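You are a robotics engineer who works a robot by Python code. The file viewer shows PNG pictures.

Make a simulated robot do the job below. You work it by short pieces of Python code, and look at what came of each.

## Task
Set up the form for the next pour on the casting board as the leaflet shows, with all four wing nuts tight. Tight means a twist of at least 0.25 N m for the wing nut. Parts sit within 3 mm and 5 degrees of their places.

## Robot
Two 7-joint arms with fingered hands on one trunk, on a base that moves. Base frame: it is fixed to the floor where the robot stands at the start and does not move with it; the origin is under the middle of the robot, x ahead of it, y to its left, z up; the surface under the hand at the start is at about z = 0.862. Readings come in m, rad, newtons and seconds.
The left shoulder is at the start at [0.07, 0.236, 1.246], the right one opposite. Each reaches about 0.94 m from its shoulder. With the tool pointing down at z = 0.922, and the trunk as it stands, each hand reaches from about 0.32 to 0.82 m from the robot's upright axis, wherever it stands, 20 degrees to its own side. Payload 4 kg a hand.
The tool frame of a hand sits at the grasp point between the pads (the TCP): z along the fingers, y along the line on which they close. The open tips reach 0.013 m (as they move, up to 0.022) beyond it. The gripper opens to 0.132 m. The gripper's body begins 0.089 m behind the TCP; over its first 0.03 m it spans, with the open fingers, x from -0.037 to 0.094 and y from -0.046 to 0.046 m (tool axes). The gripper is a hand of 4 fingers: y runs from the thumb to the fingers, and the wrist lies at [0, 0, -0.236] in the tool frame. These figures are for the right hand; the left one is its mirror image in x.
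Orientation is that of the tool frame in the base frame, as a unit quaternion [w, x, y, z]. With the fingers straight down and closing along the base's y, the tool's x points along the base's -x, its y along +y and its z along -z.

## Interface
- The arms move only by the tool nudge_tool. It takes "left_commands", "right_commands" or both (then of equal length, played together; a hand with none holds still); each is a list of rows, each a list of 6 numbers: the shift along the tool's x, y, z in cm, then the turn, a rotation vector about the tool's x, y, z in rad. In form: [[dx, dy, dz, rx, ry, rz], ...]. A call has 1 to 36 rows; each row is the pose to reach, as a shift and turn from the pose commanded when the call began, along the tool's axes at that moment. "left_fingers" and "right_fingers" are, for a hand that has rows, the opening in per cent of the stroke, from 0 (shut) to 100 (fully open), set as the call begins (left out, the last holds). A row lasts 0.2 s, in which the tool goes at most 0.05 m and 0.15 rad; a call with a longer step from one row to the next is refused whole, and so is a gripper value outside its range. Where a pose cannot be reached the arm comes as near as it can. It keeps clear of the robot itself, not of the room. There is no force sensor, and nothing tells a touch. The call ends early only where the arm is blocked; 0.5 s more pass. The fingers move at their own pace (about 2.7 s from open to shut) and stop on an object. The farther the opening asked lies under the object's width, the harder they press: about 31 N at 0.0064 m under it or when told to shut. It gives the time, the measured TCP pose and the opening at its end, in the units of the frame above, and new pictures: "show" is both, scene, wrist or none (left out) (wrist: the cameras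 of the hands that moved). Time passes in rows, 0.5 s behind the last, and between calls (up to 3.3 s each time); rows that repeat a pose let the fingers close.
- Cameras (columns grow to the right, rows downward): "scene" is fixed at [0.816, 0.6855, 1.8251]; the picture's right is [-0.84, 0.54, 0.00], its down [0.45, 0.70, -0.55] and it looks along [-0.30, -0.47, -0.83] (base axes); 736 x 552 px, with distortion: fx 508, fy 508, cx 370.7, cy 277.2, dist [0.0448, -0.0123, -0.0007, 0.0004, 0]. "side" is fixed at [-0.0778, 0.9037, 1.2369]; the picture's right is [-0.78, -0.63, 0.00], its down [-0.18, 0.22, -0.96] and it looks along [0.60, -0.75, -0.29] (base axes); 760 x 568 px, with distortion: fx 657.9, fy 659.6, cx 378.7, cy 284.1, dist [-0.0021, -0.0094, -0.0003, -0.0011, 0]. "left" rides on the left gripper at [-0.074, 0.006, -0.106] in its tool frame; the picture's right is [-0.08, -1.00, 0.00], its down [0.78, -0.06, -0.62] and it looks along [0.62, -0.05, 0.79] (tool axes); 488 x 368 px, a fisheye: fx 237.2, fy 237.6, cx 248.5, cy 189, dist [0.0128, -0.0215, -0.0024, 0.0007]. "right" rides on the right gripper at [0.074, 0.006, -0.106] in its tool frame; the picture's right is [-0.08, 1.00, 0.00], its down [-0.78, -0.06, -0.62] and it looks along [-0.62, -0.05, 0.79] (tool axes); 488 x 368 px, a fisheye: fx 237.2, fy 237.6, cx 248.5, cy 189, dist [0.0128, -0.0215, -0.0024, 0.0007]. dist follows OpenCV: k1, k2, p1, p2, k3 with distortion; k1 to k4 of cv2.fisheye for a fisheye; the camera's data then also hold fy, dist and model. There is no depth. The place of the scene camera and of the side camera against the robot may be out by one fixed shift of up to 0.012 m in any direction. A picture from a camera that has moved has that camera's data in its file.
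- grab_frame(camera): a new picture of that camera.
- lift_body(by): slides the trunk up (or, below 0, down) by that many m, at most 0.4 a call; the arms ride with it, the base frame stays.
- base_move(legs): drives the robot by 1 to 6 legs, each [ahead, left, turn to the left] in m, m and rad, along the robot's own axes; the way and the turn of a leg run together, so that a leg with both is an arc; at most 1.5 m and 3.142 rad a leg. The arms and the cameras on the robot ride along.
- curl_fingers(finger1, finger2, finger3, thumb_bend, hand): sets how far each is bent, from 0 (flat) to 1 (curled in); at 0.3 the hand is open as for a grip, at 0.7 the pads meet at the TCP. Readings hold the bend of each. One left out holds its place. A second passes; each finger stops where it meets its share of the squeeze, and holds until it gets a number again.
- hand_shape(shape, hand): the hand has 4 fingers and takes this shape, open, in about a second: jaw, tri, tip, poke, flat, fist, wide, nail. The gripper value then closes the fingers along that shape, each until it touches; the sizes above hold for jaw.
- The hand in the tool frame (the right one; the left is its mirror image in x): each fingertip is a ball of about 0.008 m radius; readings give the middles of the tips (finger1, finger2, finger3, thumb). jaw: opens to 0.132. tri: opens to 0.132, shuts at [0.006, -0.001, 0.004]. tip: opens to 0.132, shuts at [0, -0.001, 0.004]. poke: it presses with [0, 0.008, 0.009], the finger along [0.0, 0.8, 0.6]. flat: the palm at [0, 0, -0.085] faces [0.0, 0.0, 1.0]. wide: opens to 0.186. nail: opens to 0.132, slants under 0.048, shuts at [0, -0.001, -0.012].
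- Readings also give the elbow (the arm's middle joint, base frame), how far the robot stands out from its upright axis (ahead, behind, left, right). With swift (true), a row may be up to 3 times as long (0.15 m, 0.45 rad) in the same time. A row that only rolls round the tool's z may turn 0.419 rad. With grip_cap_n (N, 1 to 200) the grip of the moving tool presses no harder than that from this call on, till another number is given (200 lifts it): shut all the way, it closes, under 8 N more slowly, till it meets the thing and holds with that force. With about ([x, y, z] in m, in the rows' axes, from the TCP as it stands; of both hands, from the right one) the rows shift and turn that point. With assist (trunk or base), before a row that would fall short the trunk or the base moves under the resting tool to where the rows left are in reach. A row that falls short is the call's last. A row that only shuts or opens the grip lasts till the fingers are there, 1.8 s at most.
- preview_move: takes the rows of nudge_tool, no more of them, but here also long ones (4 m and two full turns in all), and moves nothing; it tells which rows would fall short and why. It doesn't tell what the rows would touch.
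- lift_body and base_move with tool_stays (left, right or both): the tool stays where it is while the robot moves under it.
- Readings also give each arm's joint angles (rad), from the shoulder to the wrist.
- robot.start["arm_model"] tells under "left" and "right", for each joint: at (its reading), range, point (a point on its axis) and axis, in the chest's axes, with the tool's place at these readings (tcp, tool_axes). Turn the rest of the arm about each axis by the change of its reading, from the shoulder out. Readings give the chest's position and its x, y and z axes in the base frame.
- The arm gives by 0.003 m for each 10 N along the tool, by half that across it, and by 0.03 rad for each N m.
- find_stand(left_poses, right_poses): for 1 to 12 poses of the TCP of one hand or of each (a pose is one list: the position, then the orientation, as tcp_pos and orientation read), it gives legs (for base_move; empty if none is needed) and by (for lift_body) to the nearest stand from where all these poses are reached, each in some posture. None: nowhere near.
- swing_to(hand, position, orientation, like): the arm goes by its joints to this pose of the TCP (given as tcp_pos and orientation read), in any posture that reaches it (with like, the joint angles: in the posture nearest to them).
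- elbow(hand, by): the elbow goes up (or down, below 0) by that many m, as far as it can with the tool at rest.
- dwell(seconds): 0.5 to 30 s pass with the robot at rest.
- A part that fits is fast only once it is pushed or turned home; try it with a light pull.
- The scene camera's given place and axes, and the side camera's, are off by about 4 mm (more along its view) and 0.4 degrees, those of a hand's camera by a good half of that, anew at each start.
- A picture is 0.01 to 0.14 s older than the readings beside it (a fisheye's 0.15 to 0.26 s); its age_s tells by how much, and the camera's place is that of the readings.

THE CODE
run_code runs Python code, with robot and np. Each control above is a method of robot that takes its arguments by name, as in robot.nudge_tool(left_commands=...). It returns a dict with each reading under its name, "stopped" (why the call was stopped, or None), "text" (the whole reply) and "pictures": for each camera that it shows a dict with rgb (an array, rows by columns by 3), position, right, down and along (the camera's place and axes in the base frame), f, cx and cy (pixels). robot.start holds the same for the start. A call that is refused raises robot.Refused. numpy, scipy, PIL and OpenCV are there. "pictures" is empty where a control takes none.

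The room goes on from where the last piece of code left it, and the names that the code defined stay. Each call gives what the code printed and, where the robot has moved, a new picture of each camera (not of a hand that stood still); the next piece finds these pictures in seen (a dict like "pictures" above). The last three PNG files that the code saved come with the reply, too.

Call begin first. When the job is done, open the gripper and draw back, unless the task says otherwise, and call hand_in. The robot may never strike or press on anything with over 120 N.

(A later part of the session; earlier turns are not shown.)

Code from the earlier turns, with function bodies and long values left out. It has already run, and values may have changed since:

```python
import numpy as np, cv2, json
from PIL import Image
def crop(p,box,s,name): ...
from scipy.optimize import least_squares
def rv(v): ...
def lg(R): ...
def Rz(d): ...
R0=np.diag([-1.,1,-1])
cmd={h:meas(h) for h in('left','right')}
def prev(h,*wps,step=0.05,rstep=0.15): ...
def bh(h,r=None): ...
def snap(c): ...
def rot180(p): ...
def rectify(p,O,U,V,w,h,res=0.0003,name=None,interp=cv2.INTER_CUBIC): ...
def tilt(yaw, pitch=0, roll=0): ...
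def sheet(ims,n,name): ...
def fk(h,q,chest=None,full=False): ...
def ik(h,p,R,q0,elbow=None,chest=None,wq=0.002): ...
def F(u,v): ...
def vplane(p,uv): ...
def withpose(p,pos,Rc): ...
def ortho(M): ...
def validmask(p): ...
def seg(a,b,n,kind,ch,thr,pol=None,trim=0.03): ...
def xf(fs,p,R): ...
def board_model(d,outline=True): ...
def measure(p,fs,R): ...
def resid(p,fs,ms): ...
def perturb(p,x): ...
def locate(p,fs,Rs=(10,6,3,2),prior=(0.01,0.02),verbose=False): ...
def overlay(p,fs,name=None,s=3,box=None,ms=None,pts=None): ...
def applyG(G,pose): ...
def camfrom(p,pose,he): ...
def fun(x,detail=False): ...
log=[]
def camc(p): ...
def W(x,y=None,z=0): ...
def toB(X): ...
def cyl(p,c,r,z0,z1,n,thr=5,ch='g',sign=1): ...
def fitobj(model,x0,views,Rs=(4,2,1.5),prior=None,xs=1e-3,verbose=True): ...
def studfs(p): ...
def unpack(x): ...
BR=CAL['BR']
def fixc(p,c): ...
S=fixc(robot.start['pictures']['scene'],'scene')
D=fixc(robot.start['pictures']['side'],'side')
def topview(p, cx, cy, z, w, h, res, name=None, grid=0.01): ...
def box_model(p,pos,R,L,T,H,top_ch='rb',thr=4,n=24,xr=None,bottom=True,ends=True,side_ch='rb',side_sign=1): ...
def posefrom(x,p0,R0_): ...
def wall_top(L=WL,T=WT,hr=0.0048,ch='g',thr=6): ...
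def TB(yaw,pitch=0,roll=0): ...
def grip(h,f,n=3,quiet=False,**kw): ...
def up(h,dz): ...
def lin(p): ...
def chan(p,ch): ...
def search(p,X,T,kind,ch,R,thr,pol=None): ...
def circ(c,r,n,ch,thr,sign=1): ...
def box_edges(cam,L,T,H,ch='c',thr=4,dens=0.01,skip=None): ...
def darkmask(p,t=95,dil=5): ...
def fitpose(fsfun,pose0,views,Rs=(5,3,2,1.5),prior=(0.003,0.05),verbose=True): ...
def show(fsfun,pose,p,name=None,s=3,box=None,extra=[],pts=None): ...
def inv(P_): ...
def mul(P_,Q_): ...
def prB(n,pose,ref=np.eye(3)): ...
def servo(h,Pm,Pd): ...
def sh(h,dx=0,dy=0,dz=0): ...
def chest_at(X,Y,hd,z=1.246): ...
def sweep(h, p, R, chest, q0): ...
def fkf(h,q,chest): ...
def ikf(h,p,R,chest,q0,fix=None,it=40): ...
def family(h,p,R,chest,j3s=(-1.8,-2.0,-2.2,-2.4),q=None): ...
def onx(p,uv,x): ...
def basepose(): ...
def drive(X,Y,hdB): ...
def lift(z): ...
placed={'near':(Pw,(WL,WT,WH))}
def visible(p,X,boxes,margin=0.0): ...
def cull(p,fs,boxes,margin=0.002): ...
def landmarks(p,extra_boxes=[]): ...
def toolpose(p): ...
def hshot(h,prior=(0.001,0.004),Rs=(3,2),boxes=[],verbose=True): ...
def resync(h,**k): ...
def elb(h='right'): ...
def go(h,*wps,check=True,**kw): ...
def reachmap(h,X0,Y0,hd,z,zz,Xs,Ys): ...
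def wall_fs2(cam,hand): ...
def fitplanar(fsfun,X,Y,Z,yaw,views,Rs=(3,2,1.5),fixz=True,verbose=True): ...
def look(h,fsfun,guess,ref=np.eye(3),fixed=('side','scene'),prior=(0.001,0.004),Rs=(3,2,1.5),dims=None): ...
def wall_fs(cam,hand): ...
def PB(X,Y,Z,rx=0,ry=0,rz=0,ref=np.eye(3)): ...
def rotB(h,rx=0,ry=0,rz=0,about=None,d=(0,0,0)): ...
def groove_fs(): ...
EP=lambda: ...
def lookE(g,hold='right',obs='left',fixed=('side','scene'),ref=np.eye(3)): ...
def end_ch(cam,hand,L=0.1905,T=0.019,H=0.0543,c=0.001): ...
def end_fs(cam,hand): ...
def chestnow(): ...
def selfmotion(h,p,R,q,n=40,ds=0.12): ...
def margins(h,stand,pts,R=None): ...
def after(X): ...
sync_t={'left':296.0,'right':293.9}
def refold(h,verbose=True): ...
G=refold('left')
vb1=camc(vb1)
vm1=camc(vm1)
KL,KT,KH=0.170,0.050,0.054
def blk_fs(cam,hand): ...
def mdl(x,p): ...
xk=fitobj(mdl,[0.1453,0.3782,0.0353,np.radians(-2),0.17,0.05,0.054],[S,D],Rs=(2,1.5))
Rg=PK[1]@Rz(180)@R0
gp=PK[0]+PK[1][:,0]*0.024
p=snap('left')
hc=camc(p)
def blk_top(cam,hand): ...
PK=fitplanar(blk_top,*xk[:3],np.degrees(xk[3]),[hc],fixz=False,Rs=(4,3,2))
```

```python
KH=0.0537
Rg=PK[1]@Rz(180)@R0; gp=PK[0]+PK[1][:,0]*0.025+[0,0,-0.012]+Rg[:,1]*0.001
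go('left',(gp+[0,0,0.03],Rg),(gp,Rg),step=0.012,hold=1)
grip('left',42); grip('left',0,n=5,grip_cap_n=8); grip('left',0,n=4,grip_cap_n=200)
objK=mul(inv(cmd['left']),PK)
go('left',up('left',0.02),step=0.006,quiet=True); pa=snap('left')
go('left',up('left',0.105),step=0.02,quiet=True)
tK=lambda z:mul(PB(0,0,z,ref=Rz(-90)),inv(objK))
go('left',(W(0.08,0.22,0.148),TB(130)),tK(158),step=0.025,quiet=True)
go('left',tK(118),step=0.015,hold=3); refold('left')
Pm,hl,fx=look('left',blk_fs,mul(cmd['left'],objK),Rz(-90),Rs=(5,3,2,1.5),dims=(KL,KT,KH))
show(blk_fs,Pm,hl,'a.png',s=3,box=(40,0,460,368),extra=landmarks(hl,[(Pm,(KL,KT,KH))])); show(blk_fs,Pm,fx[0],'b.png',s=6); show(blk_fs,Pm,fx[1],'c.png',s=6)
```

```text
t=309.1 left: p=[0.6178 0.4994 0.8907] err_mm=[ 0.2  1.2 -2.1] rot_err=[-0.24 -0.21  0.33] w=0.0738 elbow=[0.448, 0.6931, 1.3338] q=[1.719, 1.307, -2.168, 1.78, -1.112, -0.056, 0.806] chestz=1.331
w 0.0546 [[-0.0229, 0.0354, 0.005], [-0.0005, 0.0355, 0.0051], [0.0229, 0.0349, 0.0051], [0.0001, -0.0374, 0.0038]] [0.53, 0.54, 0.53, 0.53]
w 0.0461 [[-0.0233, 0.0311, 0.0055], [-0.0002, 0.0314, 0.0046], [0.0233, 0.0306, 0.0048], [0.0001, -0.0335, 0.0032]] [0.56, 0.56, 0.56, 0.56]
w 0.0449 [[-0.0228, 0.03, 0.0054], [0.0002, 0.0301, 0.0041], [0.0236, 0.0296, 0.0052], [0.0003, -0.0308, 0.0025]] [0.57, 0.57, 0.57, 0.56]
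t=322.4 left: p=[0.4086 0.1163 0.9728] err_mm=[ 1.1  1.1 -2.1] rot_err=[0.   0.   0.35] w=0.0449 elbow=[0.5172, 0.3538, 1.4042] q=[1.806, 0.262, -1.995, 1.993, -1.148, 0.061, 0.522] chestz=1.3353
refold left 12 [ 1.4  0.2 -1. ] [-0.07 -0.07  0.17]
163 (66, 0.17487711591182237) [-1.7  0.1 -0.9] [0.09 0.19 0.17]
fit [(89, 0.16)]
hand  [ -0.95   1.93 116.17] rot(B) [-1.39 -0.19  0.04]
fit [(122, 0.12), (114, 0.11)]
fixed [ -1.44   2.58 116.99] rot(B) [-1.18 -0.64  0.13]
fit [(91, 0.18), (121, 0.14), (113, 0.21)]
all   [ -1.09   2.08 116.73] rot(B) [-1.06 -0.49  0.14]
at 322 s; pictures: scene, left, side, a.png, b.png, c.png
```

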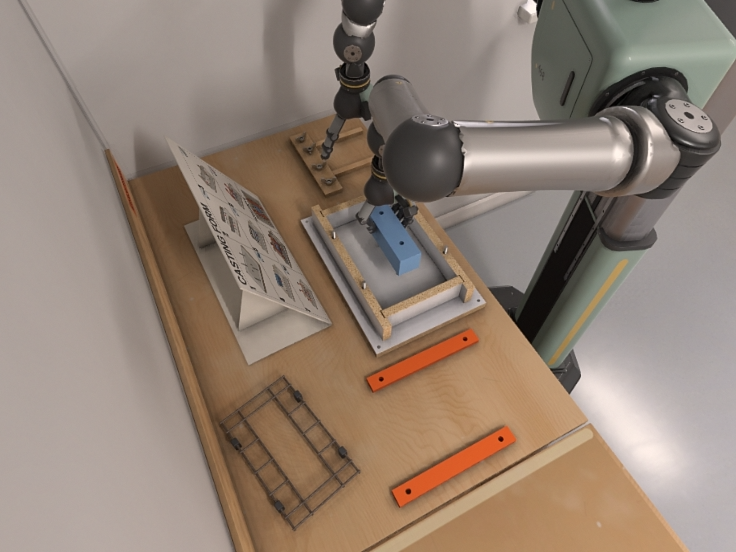

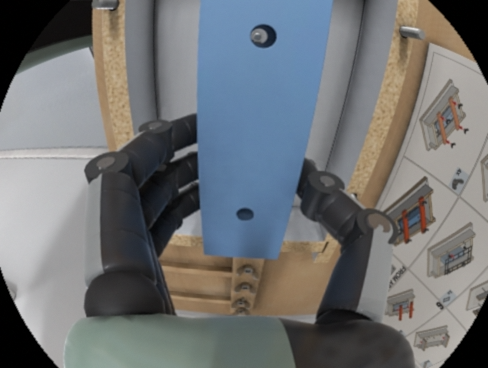

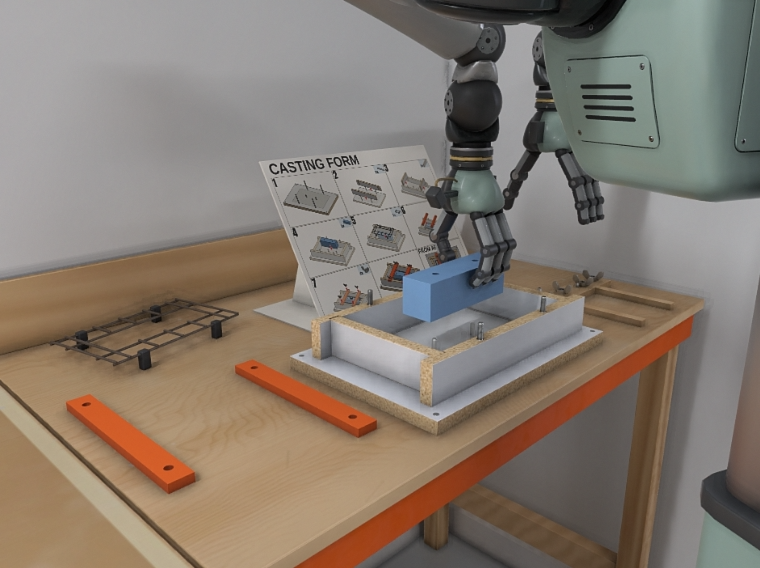

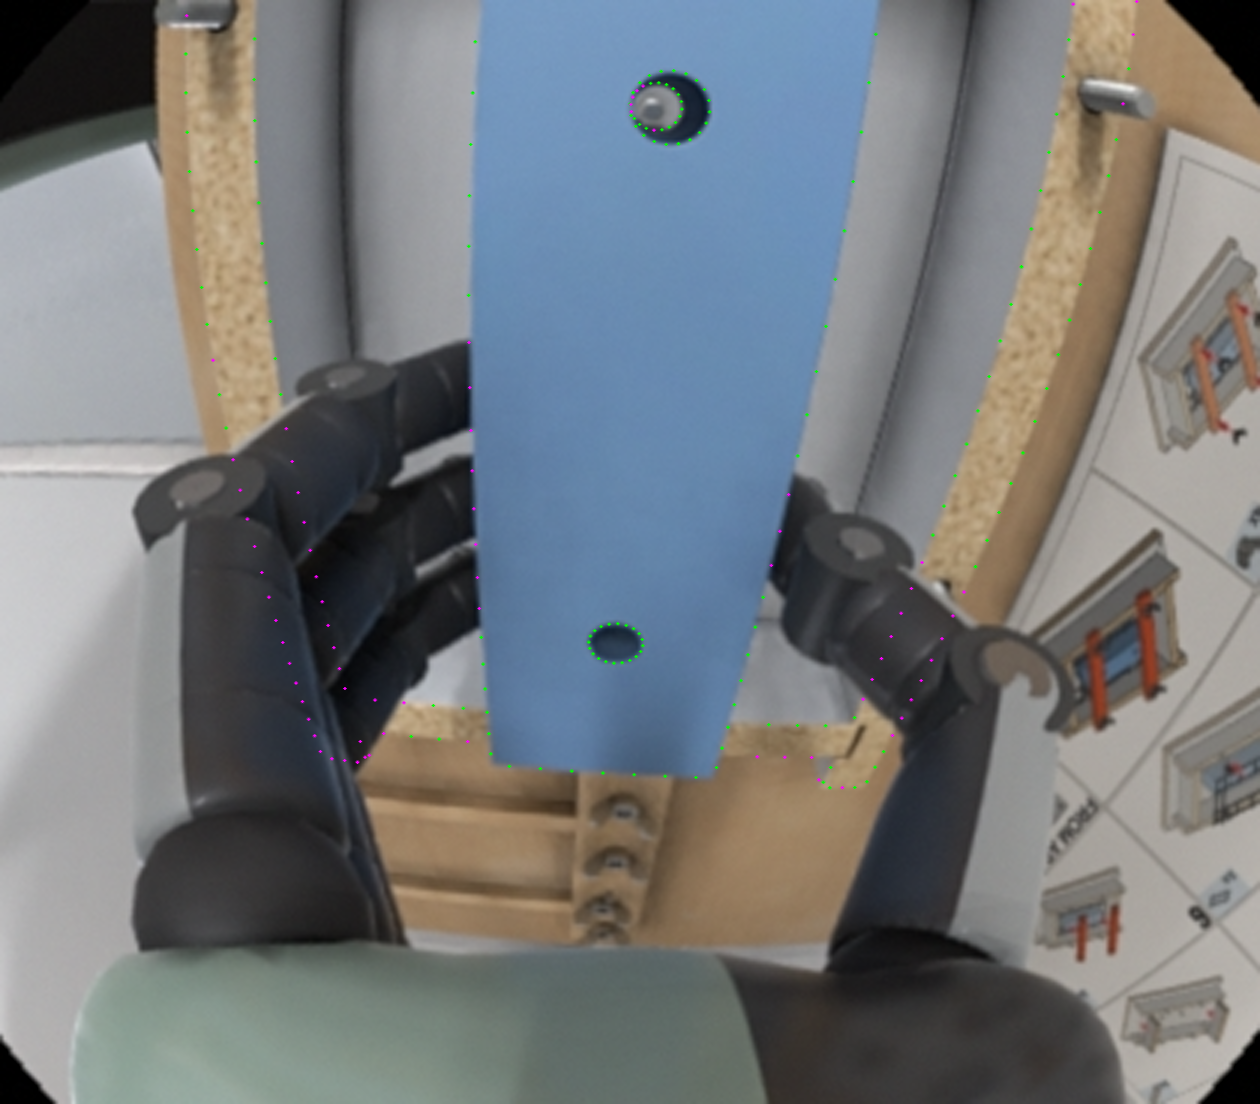

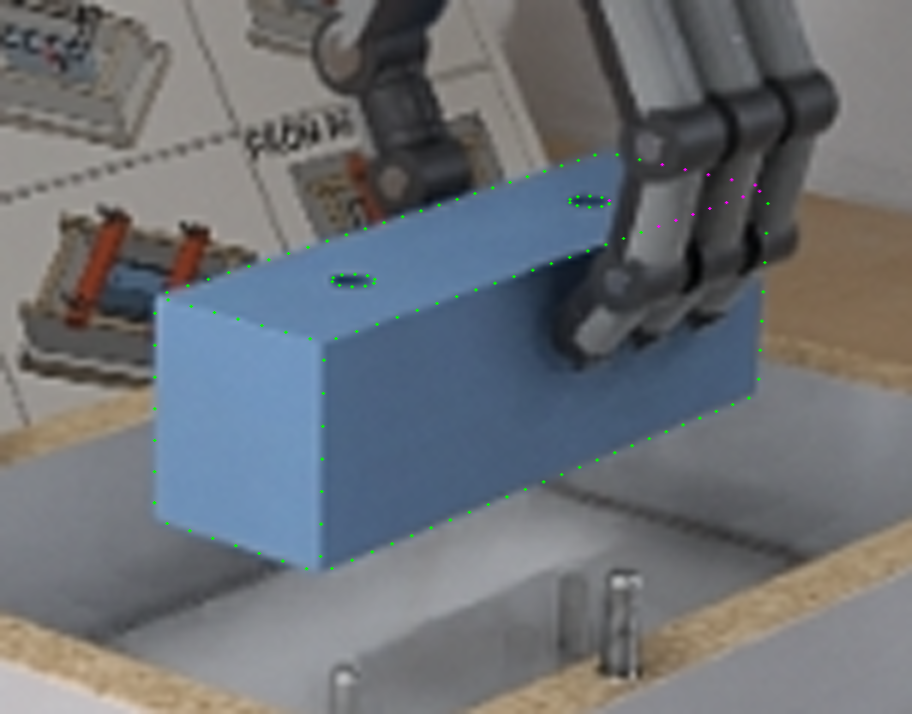

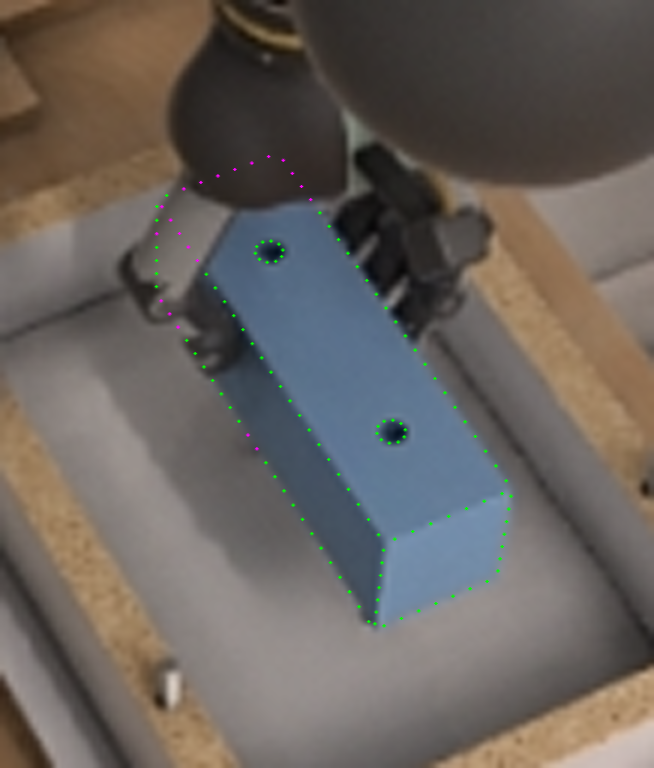

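```python
Pm=PB(-1.2,2.3,116.8,-1.15,-0.45,0.12,Rz(-90)); Pd=PB(0,0,77.5,ref=Rz(-90))
go('left',servo('left',Pm,Pd),step=0.008,rstep=0.01,hold=3)
Pm,hl,fx=look('left',blk_fs,Pd,Rz(-90),dims=(KL,KT,KH))
overlay(hl,[],'a.png',s=12,box=(228,5,298,65),pts=[W(0,0.045,0.02)])
```

```text
t=324.1 left: p=[0.4094 0.1126 0.9331] err_mm=[-0.3 -0.7 -0.9] rot_err=[-0.14  0.02 -0.19] w=0.0449 elbow=[0.5167, 0.3381, 1.3754] q=[1.73, 0.222, -2.042, 1.918, -1.122, 0.01, 0.475] chestz=1.3353
166 (68, 0.18486875720684726) [-1.2 -0.1 -0.7] [-0.22 -0.   -0.26]
fit [(77, 0.13)]
hand  [ 0.63 -1.02 77.43] rot(B) [-0.58 -0.91 -0.55]
fit [(117, 0.14), (105, 0.18)]
fixed [ 0.46 -0.57 77.94] rot(B) [-0.28 -0.41 -0.42]
fit [(77, 0.13), (118, 0.14), (106, 0.21)]
all   [ 0.6  -0.95 77.79] rot(B) [-0.3  -0.45 -0.49]
at 324 s; pictures: scene, left, side, a.png
```

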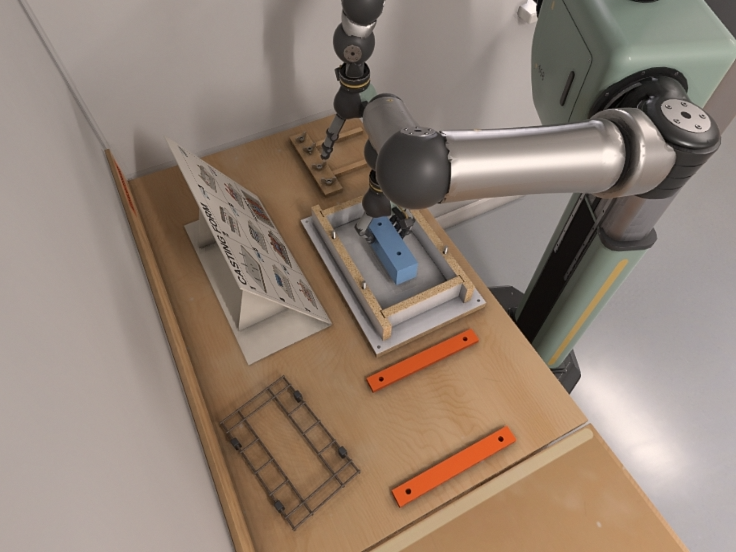

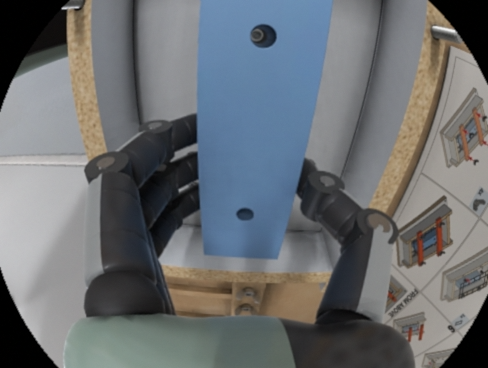

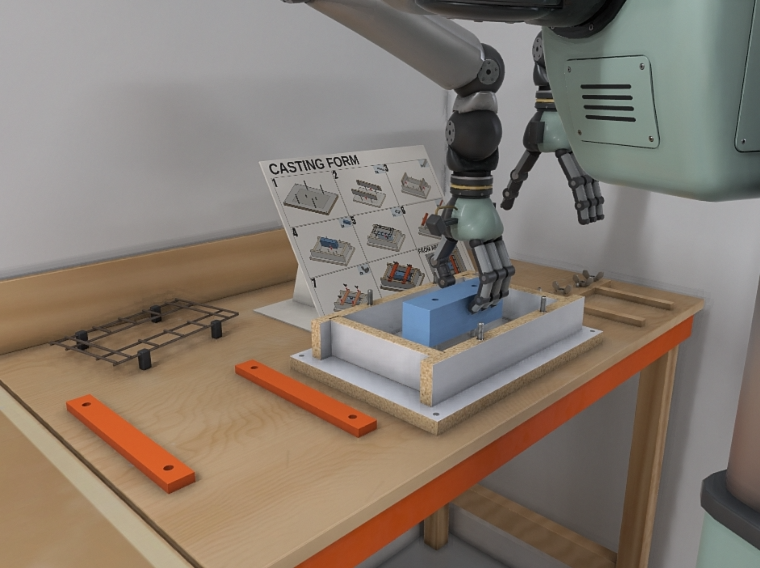

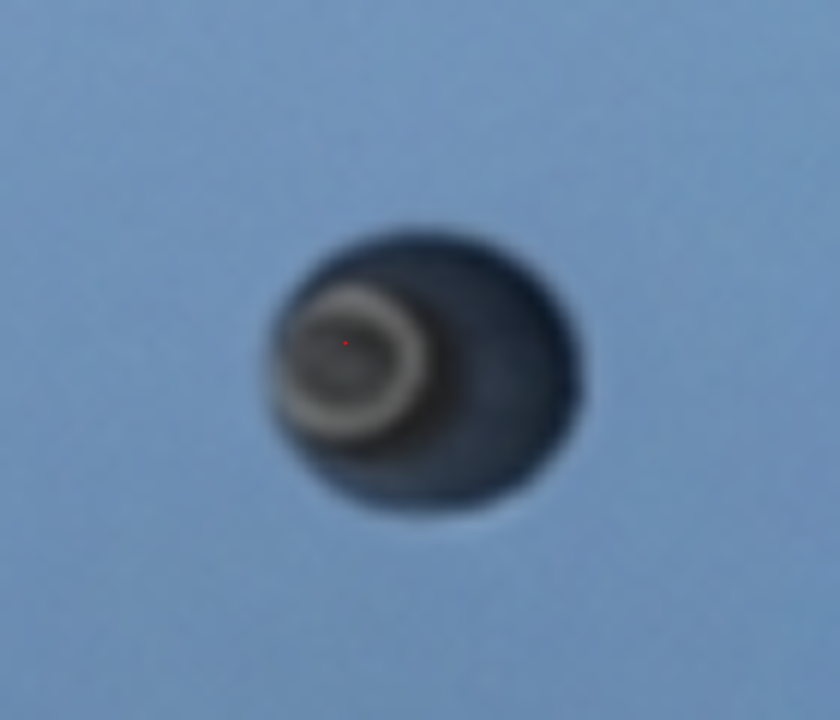

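```python
Pm=PB(0.5,-0.6,77.8,-0.3,-0.45,-0.45,Rz(-90))
go('left',servo('left',Pm,Pd),hold=3)
Pm,hl,fx=look('left',blk_fs,Pd,Rz(-90),dims=(KL,KT,KH))
a=overlay(hl,[],None,s=10,box=(228,5,298,65),pts=[W(0,0.045,0.02)])
bot=toB(Pm[0]+Pm[1]@[0,0,-KH])*1000; print('bottom',bot)
if np.hypot(*bot[:2])<0.9:
    go('left',sh('left',-bot[0]*0.5,-bot[1]*0.5,-2),sh('left',-bot[0]*0.5,-bot[1]*0.5,-10),step=0.0015,hold=1)
    Pm,hl,fx=look('left',blk_fs,PB(0,0,67.8,ref=Rz(-90)),Rz(-90),dims=(KL,KT,KH))
b=overlay(hl,[],None,s=10,box=(228,5,298,65),pts=[W(0,0.045,0.02)]); sheet([a,b],2,'a.png')
```

```text
t=325.0 left: p=[0.4097 0.1129 0.9327] err_mm=[ 0.4 -1.1 -0.9] rot_err=[ 0.1  -0.19 -0.24] w=0.0449 elbow=[0.5159, 0.3346, 1.3725] q=[1.728, 0.216, -2.04, 1.906, -1.129, 0.024, 0.48] chestz=1.3353
169 (65, 0.16521782689423264) [-0.6 -0.3 -0.4] [-0.07 -0.07 -0.31]
fit [(75, 0.13)]
hand  [ 0.84 -0.31 77.23] rot(B) [-0.14 -0.8  -0.14]
fit [(120, 0.14), (104, 0.17)]
fixed [ 0.73 -0.4  77.64] rot(B) [ 0.36 -0.19  0.19]
fit [(72, 0.18), (118, 0.14), (105, 0.21)]
all   [ 0.81 -0.32 77.65] rot(B) [ 0.25  0.   -0.02]
bottom [ 0.8092 -0.0851 23.9508]
t=326.9 left: p=[0.4088 0.115  0.9239] err_mm=[-0.1  0.9  0.3] rot_err=[ 0.1  -0.19 -0.24] w=0.0449 elbow=[0.5163, 0.338, 1.3709] q=[1.719, 0.209, -2.059, 1.901, -1.11, 0.012, 0.478] chestz=1.332
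172 (66, 0.17887688547598973) [-1.9 -0.1  0.7] [ 0.02 -0.12 -0.19]
fit [(77, 0.13)]
hand  [-0.75  0.01 68.25] rot(B) [-0.07 -1.41 -0.06]
fit [(115, 0.17), (105, 0.19)]
fixed [-0.43  0.44 67.69] rot(B) [ 0.12 -0.   -0.08]
fit [(76, 0.2), (113, 0.27), (105, 0.16)]
all   [-0.66  0.02 68.04] rot(B) [-0.2   0.05 -0.1 ]
at 327 s; pictures: scene, left, side, a.png
```

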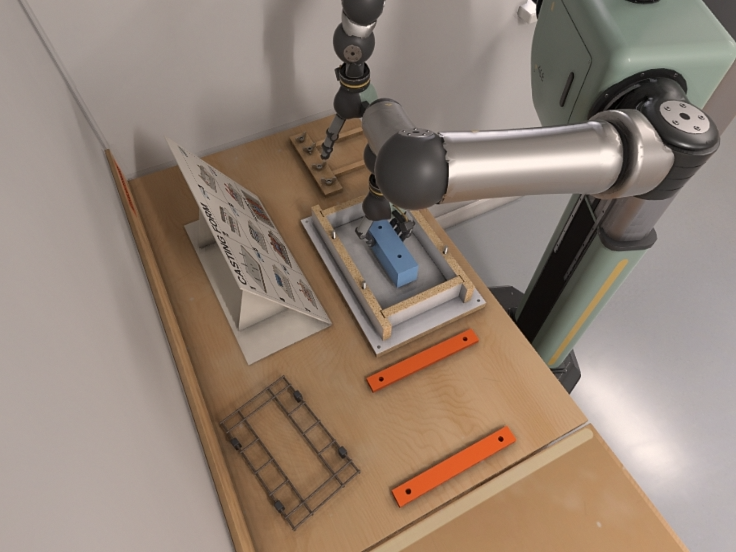

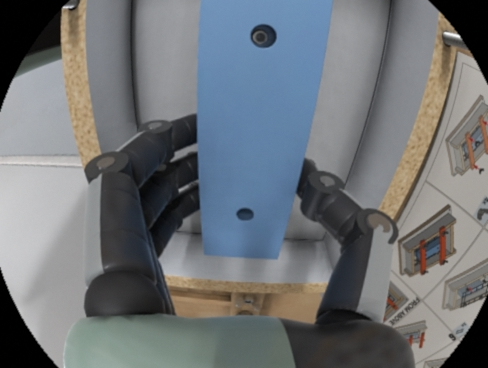

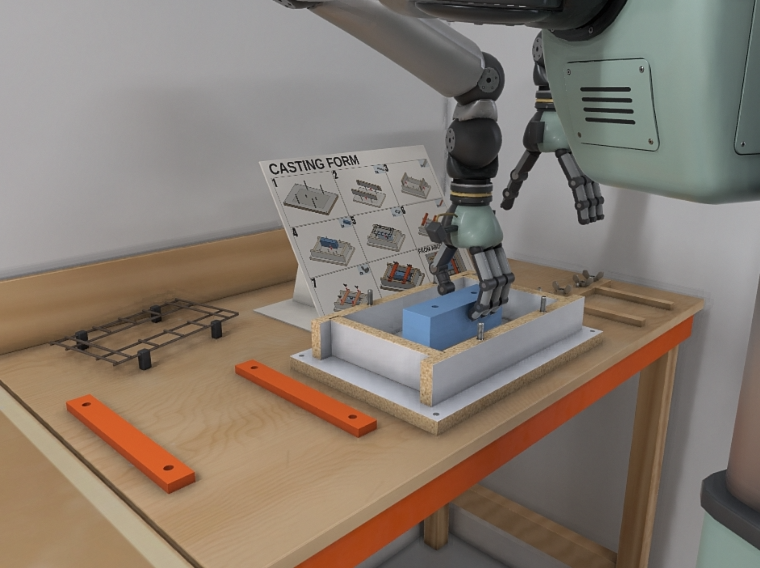

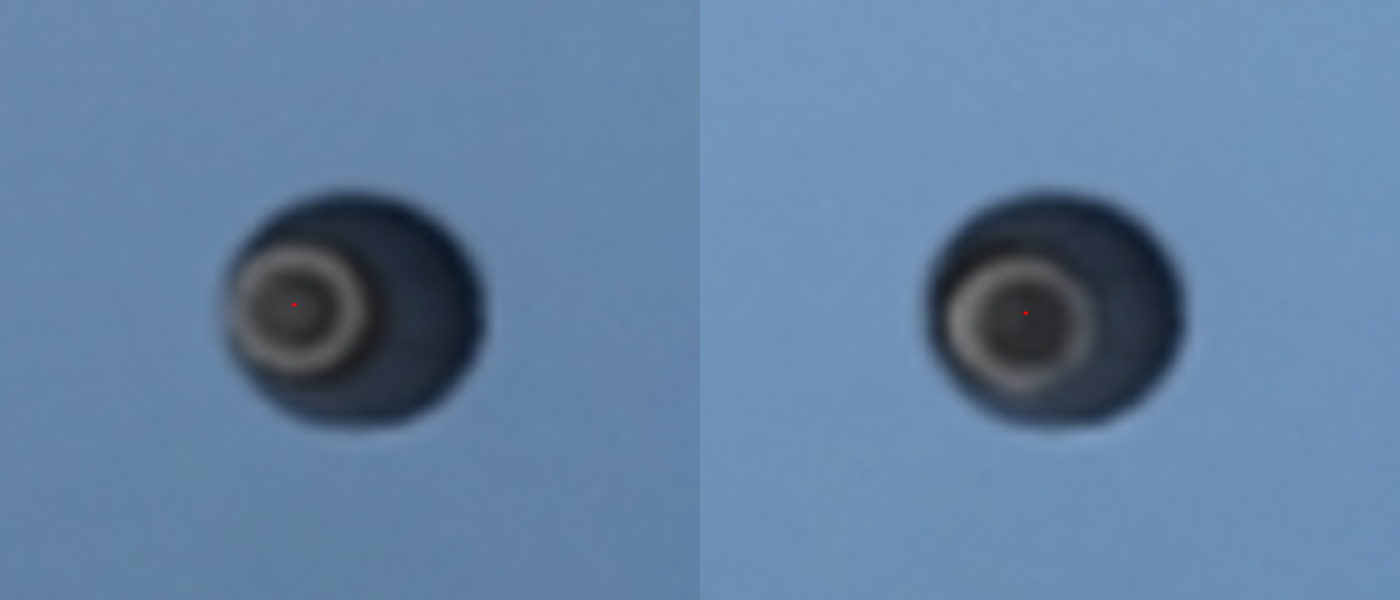

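```python
go('left',sh('left',0.3,0,-14.3),step=0.003,hold=2)
def blk_top(cam,hand): return [f for f in blk_fs(cam,False) if f['X'][:,2].max()>-0.01]
Pm,hl,fx=look('left',blk_top,PB(0,0,53.8,ref=Rz(-90)),Rz(-90),dims=(KL,KT,KH))
assert toB(Pm[0])[2]<0.0555
grip('left',54,n=4)
go('left',sh('left',0,0,90),step=0.02,quiet=True)
go('left',(W(0.0,0.06,0.16),TB(90,-12)),f=100,hold=6)
placed['block']=(PB(0,0,53.7,ref=Rz(-90)),(KL,KT,KH))
vG=hshot('left'); fx=[fixc(snap(c),c) for c in('side','scene')]
PKf=fitplanar(blk_top,0,0,0.0537,-90,[vG]+fx,fixz=False); prB('block',PKf,Rz(-90))
placed['block']=(PKf,(KL,KT,KH))
topview(vG,0,0.0,0.0543,0.42,0.28,0.0003,'a.png')
```

```text
t=328.4 left: p=[0.4085 0.1135 0.9101] err_mm=[-0.7 -0.6  0.8] rot_err=[ 0.1  -0.19 -0.24] w=0.0449 elbow=[0.5128, 0.3327, 1.3626] q=[1.691, 0.199, -2.073, 1.878, -1.098, -0.009, 0.466] chestz=1.3321
175 (61, 0.1980394757216682) [-2.1 -0.7  0.5] [-0.01 -0.02 -0.12]
fit [(53, 0.11)]
hand  [-0.64 -0.62 53.68] rot(B) [-0.29 -0.01  0.01]
fit [(82, 0.13), (85, 0.15)]
fixed [-0.83 -0.69 54.13] rot(B) [ 0.07 -0.05  0.12]
fit [(53, 0.14), (82, 0.1), (86, 0.21)]
all   [-0.69 -0.62 54.04] rot(B) [-0.01  0.09  0.06]
w 0.0703 [[-0.0234, 0.0429, 0.0044], [-0.0004, 0.0428, 0.0047], [0.0227, 0.0438, 0.0045], [0.0, -0.044, 0.0023]] [0.49, 0.49, 0.48, 0.5]
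t=333.9 left: p=[0.4167 0.1983 1.0289] err_mm=[-0.1 -1.4  0. ] rot_err=[0.19 0.09 0.  ] w=0.1321 elbow=[0.5056, 0.3778, 1.461] q=[1.998, 0.298, -2.039, 2.124, -1.264, 0.291, 0.55] chestz=1.3338
178 (272, 0.2774973741916542) [ 1.9 -0.1 -0.7] [ 0.17  0.43 -0.05]
fit [(93, 0.31), (97, 0.09), (88, 0.25)]
block [-0.43 -0.49 53.9 ] rot(B) [0.   0.   0.11]
at 334 s; pictures: scene, left, side, a.png
```

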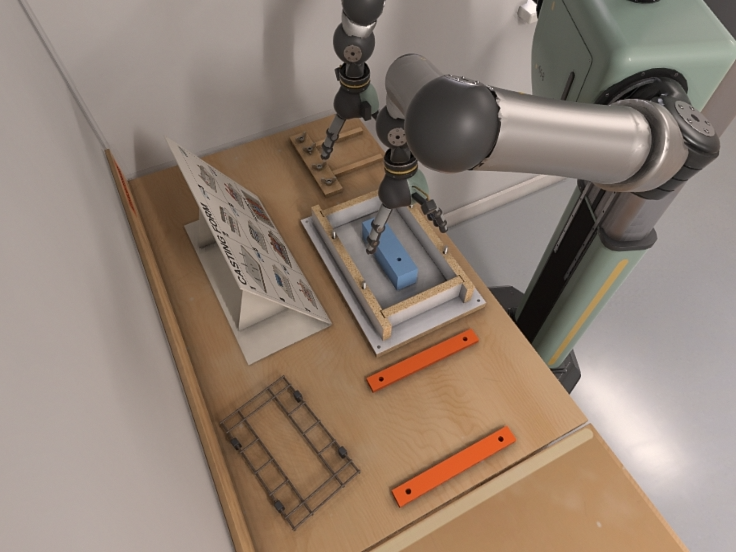

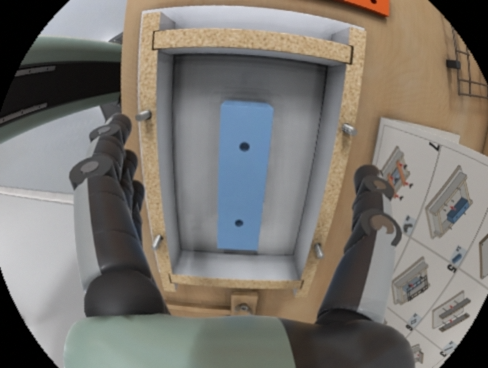

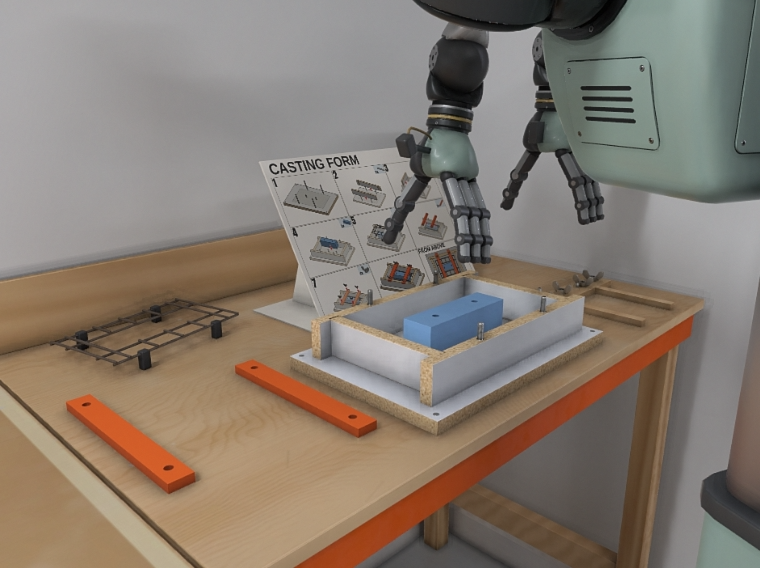

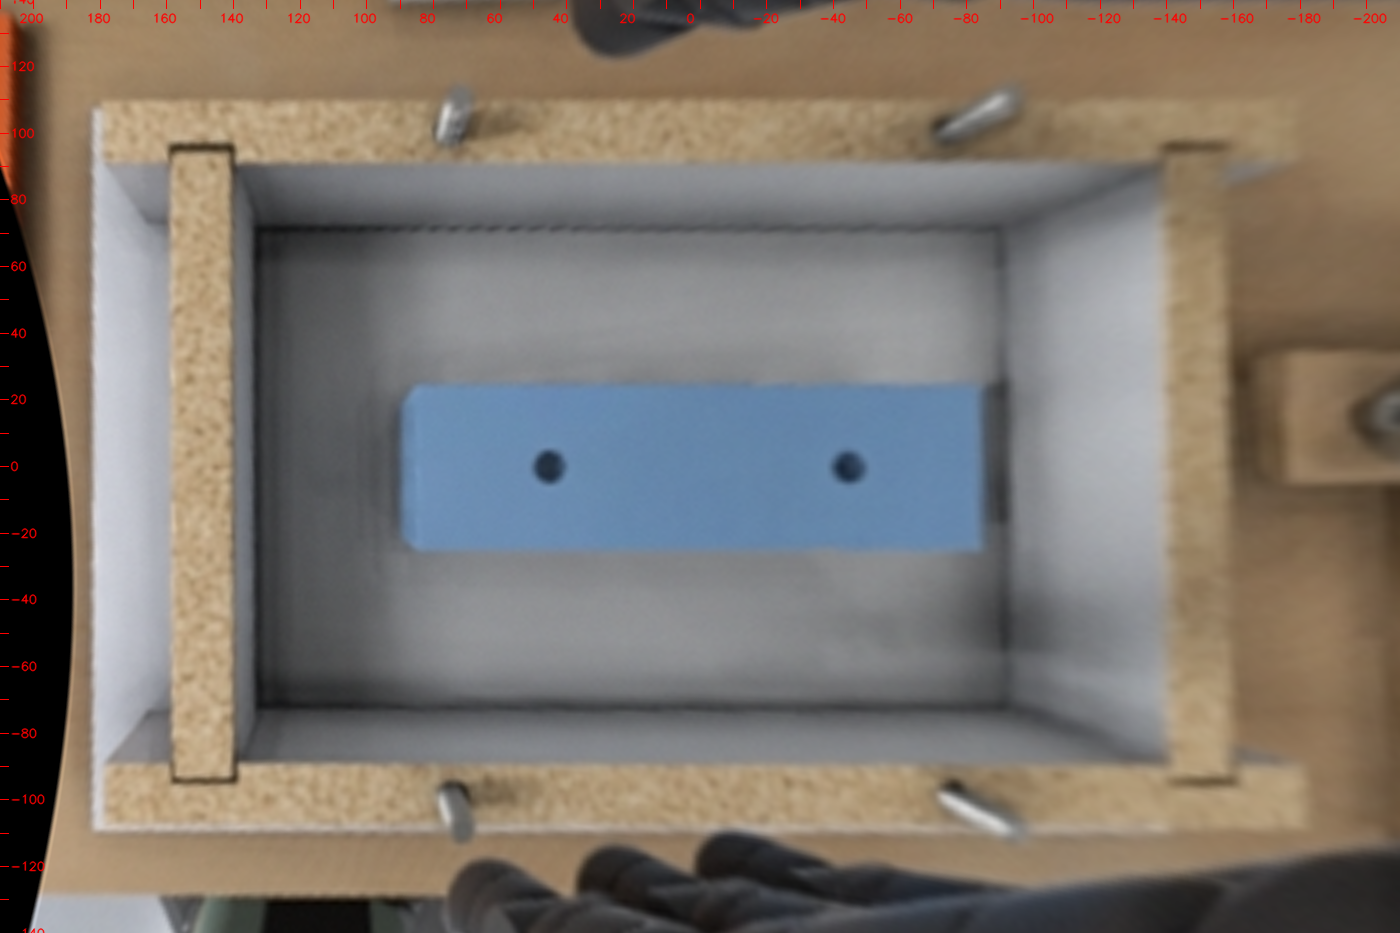

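```python
import inspect
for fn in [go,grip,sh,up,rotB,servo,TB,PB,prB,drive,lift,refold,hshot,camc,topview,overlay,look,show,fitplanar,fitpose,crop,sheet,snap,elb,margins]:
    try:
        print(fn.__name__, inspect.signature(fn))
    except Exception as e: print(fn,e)
print(placed.keys())
print(prB(cmd['left']))
print(prB(cmd['right']))
from PIL import Image
for c in ['scene','side','left']:
    p=snap(c); Image.fromarray(p['rgb']).save(f'/tmp/{c}_now.png')
```

```text
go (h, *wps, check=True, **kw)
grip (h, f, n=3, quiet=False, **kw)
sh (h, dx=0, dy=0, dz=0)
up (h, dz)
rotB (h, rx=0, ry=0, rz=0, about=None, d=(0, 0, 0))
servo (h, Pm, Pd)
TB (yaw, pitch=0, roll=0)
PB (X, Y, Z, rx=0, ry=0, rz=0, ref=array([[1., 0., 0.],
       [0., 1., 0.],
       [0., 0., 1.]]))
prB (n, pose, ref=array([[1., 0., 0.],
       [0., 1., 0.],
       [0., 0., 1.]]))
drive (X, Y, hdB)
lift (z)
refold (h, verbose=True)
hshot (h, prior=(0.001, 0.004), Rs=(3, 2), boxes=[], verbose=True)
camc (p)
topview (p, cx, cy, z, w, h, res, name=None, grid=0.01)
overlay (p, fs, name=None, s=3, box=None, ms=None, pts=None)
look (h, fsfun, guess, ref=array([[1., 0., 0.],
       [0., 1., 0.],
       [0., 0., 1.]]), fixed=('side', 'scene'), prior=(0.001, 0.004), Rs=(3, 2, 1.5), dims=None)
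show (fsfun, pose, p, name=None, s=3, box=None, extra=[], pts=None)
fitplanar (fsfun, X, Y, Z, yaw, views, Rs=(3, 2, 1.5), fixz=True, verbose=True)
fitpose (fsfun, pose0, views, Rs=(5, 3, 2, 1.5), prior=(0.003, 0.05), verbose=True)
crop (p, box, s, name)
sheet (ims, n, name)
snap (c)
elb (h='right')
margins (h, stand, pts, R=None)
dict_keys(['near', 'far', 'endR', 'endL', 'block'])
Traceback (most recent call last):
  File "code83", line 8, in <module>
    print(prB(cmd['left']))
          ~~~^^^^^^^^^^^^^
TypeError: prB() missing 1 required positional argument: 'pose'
at 334 s; pictures: none, as the robot has not moved
```

```python
prB('L',cmd['left']); prB('R',cmd['right'])
from PIL import Image
for c in ['scene','side','left']:
    p=snap(c); Image.fromarray(p['rgb']).save(f'/tmp/{c}_now.png')
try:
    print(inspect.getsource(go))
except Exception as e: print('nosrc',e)
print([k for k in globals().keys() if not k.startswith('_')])
```

```text
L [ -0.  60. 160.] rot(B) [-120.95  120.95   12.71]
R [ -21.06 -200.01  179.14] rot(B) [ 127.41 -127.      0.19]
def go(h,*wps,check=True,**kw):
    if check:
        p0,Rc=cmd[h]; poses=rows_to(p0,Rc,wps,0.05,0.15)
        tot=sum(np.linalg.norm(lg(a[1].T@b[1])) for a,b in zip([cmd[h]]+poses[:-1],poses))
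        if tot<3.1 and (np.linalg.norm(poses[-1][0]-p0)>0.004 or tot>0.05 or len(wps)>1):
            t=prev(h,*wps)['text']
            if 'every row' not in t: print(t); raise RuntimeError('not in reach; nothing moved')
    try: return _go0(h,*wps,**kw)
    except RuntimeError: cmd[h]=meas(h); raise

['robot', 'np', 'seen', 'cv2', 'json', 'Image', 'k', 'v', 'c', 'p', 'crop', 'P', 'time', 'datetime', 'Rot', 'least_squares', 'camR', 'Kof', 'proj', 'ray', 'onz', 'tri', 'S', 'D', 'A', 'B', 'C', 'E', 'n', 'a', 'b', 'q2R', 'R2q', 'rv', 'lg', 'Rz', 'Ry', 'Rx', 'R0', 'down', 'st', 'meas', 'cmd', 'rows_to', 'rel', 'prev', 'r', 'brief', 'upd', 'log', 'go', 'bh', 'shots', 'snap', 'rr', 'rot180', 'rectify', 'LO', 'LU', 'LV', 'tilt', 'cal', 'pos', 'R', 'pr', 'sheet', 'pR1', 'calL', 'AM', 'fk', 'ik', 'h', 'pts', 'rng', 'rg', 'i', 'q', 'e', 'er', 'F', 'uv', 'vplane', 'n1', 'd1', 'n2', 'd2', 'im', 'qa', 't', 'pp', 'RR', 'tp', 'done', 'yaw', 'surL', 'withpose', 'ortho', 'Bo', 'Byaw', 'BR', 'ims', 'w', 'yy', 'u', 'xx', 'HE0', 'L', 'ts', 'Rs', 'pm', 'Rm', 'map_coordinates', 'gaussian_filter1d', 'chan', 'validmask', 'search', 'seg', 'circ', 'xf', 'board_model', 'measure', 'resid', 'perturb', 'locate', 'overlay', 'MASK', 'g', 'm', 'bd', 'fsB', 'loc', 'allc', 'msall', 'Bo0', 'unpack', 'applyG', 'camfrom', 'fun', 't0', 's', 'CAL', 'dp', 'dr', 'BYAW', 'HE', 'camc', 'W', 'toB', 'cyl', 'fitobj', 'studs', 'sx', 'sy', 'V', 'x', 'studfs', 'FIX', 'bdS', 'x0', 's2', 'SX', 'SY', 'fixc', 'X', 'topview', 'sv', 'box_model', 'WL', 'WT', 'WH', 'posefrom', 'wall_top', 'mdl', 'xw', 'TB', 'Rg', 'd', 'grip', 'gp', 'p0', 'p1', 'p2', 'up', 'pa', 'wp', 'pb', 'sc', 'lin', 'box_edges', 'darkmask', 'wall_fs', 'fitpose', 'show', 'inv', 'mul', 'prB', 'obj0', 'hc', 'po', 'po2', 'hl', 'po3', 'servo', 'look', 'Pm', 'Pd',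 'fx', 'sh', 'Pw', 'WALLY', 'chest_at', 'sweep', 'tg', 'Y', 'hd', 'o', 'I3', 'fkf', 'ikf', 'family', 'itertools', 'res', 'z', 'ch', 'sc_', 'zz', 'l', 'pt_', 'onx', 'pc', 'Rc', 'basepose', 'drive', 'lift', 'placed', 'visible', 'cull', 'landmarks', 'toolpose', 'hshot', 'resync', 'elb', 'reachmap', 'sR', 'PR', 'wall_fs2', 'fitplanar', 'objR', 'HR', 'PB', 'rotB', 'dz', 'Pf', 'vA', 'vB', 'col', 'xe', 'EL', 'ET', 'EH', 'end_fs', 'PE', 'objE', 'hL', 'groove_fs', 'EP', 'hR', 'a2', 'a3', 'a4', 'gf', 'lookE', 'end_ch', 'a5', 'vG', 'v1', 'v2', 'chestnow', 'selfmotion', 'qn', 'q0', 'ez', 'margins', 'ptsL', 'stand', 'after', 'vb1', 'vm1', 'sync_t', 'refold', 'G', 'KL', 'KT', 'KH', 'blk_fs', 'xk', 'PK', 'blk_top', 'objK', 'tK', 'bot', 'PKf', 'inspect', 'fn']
at 334 s; pictures: scene_now.png, side_now.png, left_now.png
```

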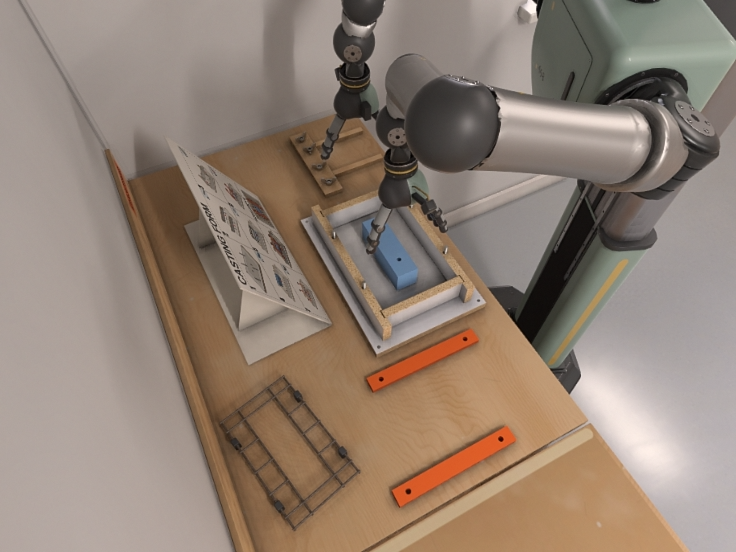

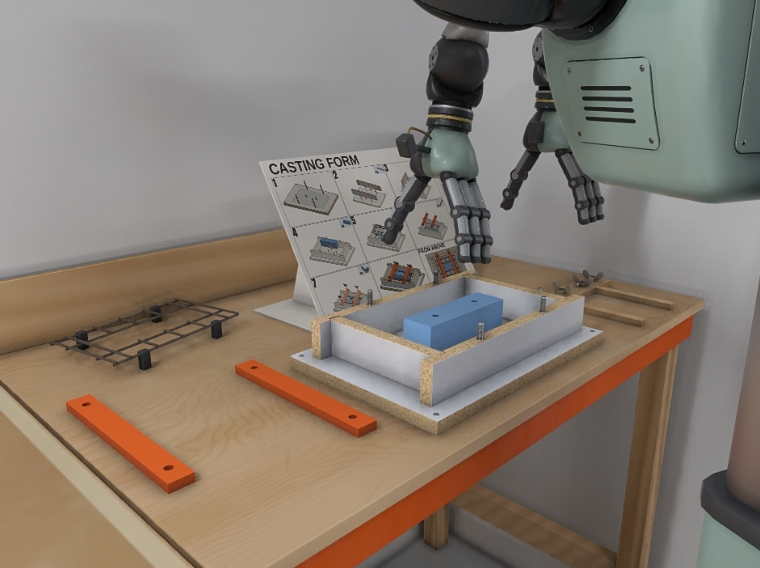

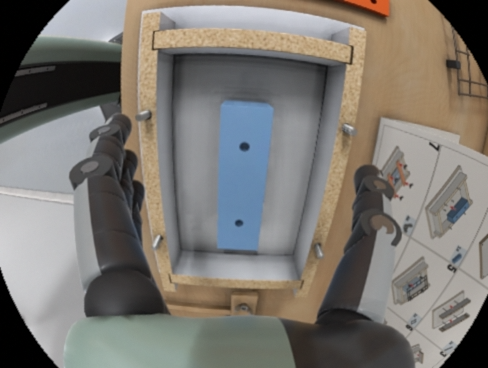

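```python
h='left'
wps=[(W(0.08,0.25,0.18),TB(95,-5)),(W(0.345,0.27,0.15),TB(103,0))]
print(prev(h,*wps)['text'][:300])
r=go(h,*wps)
vm2=snap('left'); vm2['mask']=darkmask(vm2)
crop(vm2,(0,0,488,368),2,'/tmp/a.png')
topview(camc(vm2),0.364,0.29,0.0065,0.34,0.26,0.0004,'/tmp/b.png');
```

```text
every row is in reach
left fingertips at the last pose, as now bent (base frame): [[0.704, 0.387, 1.013], [0.707, 0.365, 1.014], [0.71, 0.342, 1.014], [0.855, 0.384, 1.015]]
t=338.3 left: p=[0.7796 0.3742 1.0189] err_mm=[-1.1 -0.7  0. ] rot_err=[ 0.24  0.1  -0.25] w=0.1321 elbow=[0.5294, 0.5108, 1.4009] q=[1.902, 0.698, -2.313, 1.103, -1.206, 0.454, -0.562] chestz=1.3322
at 338 s; pictures: scene, left, side, a.png, b.png
```

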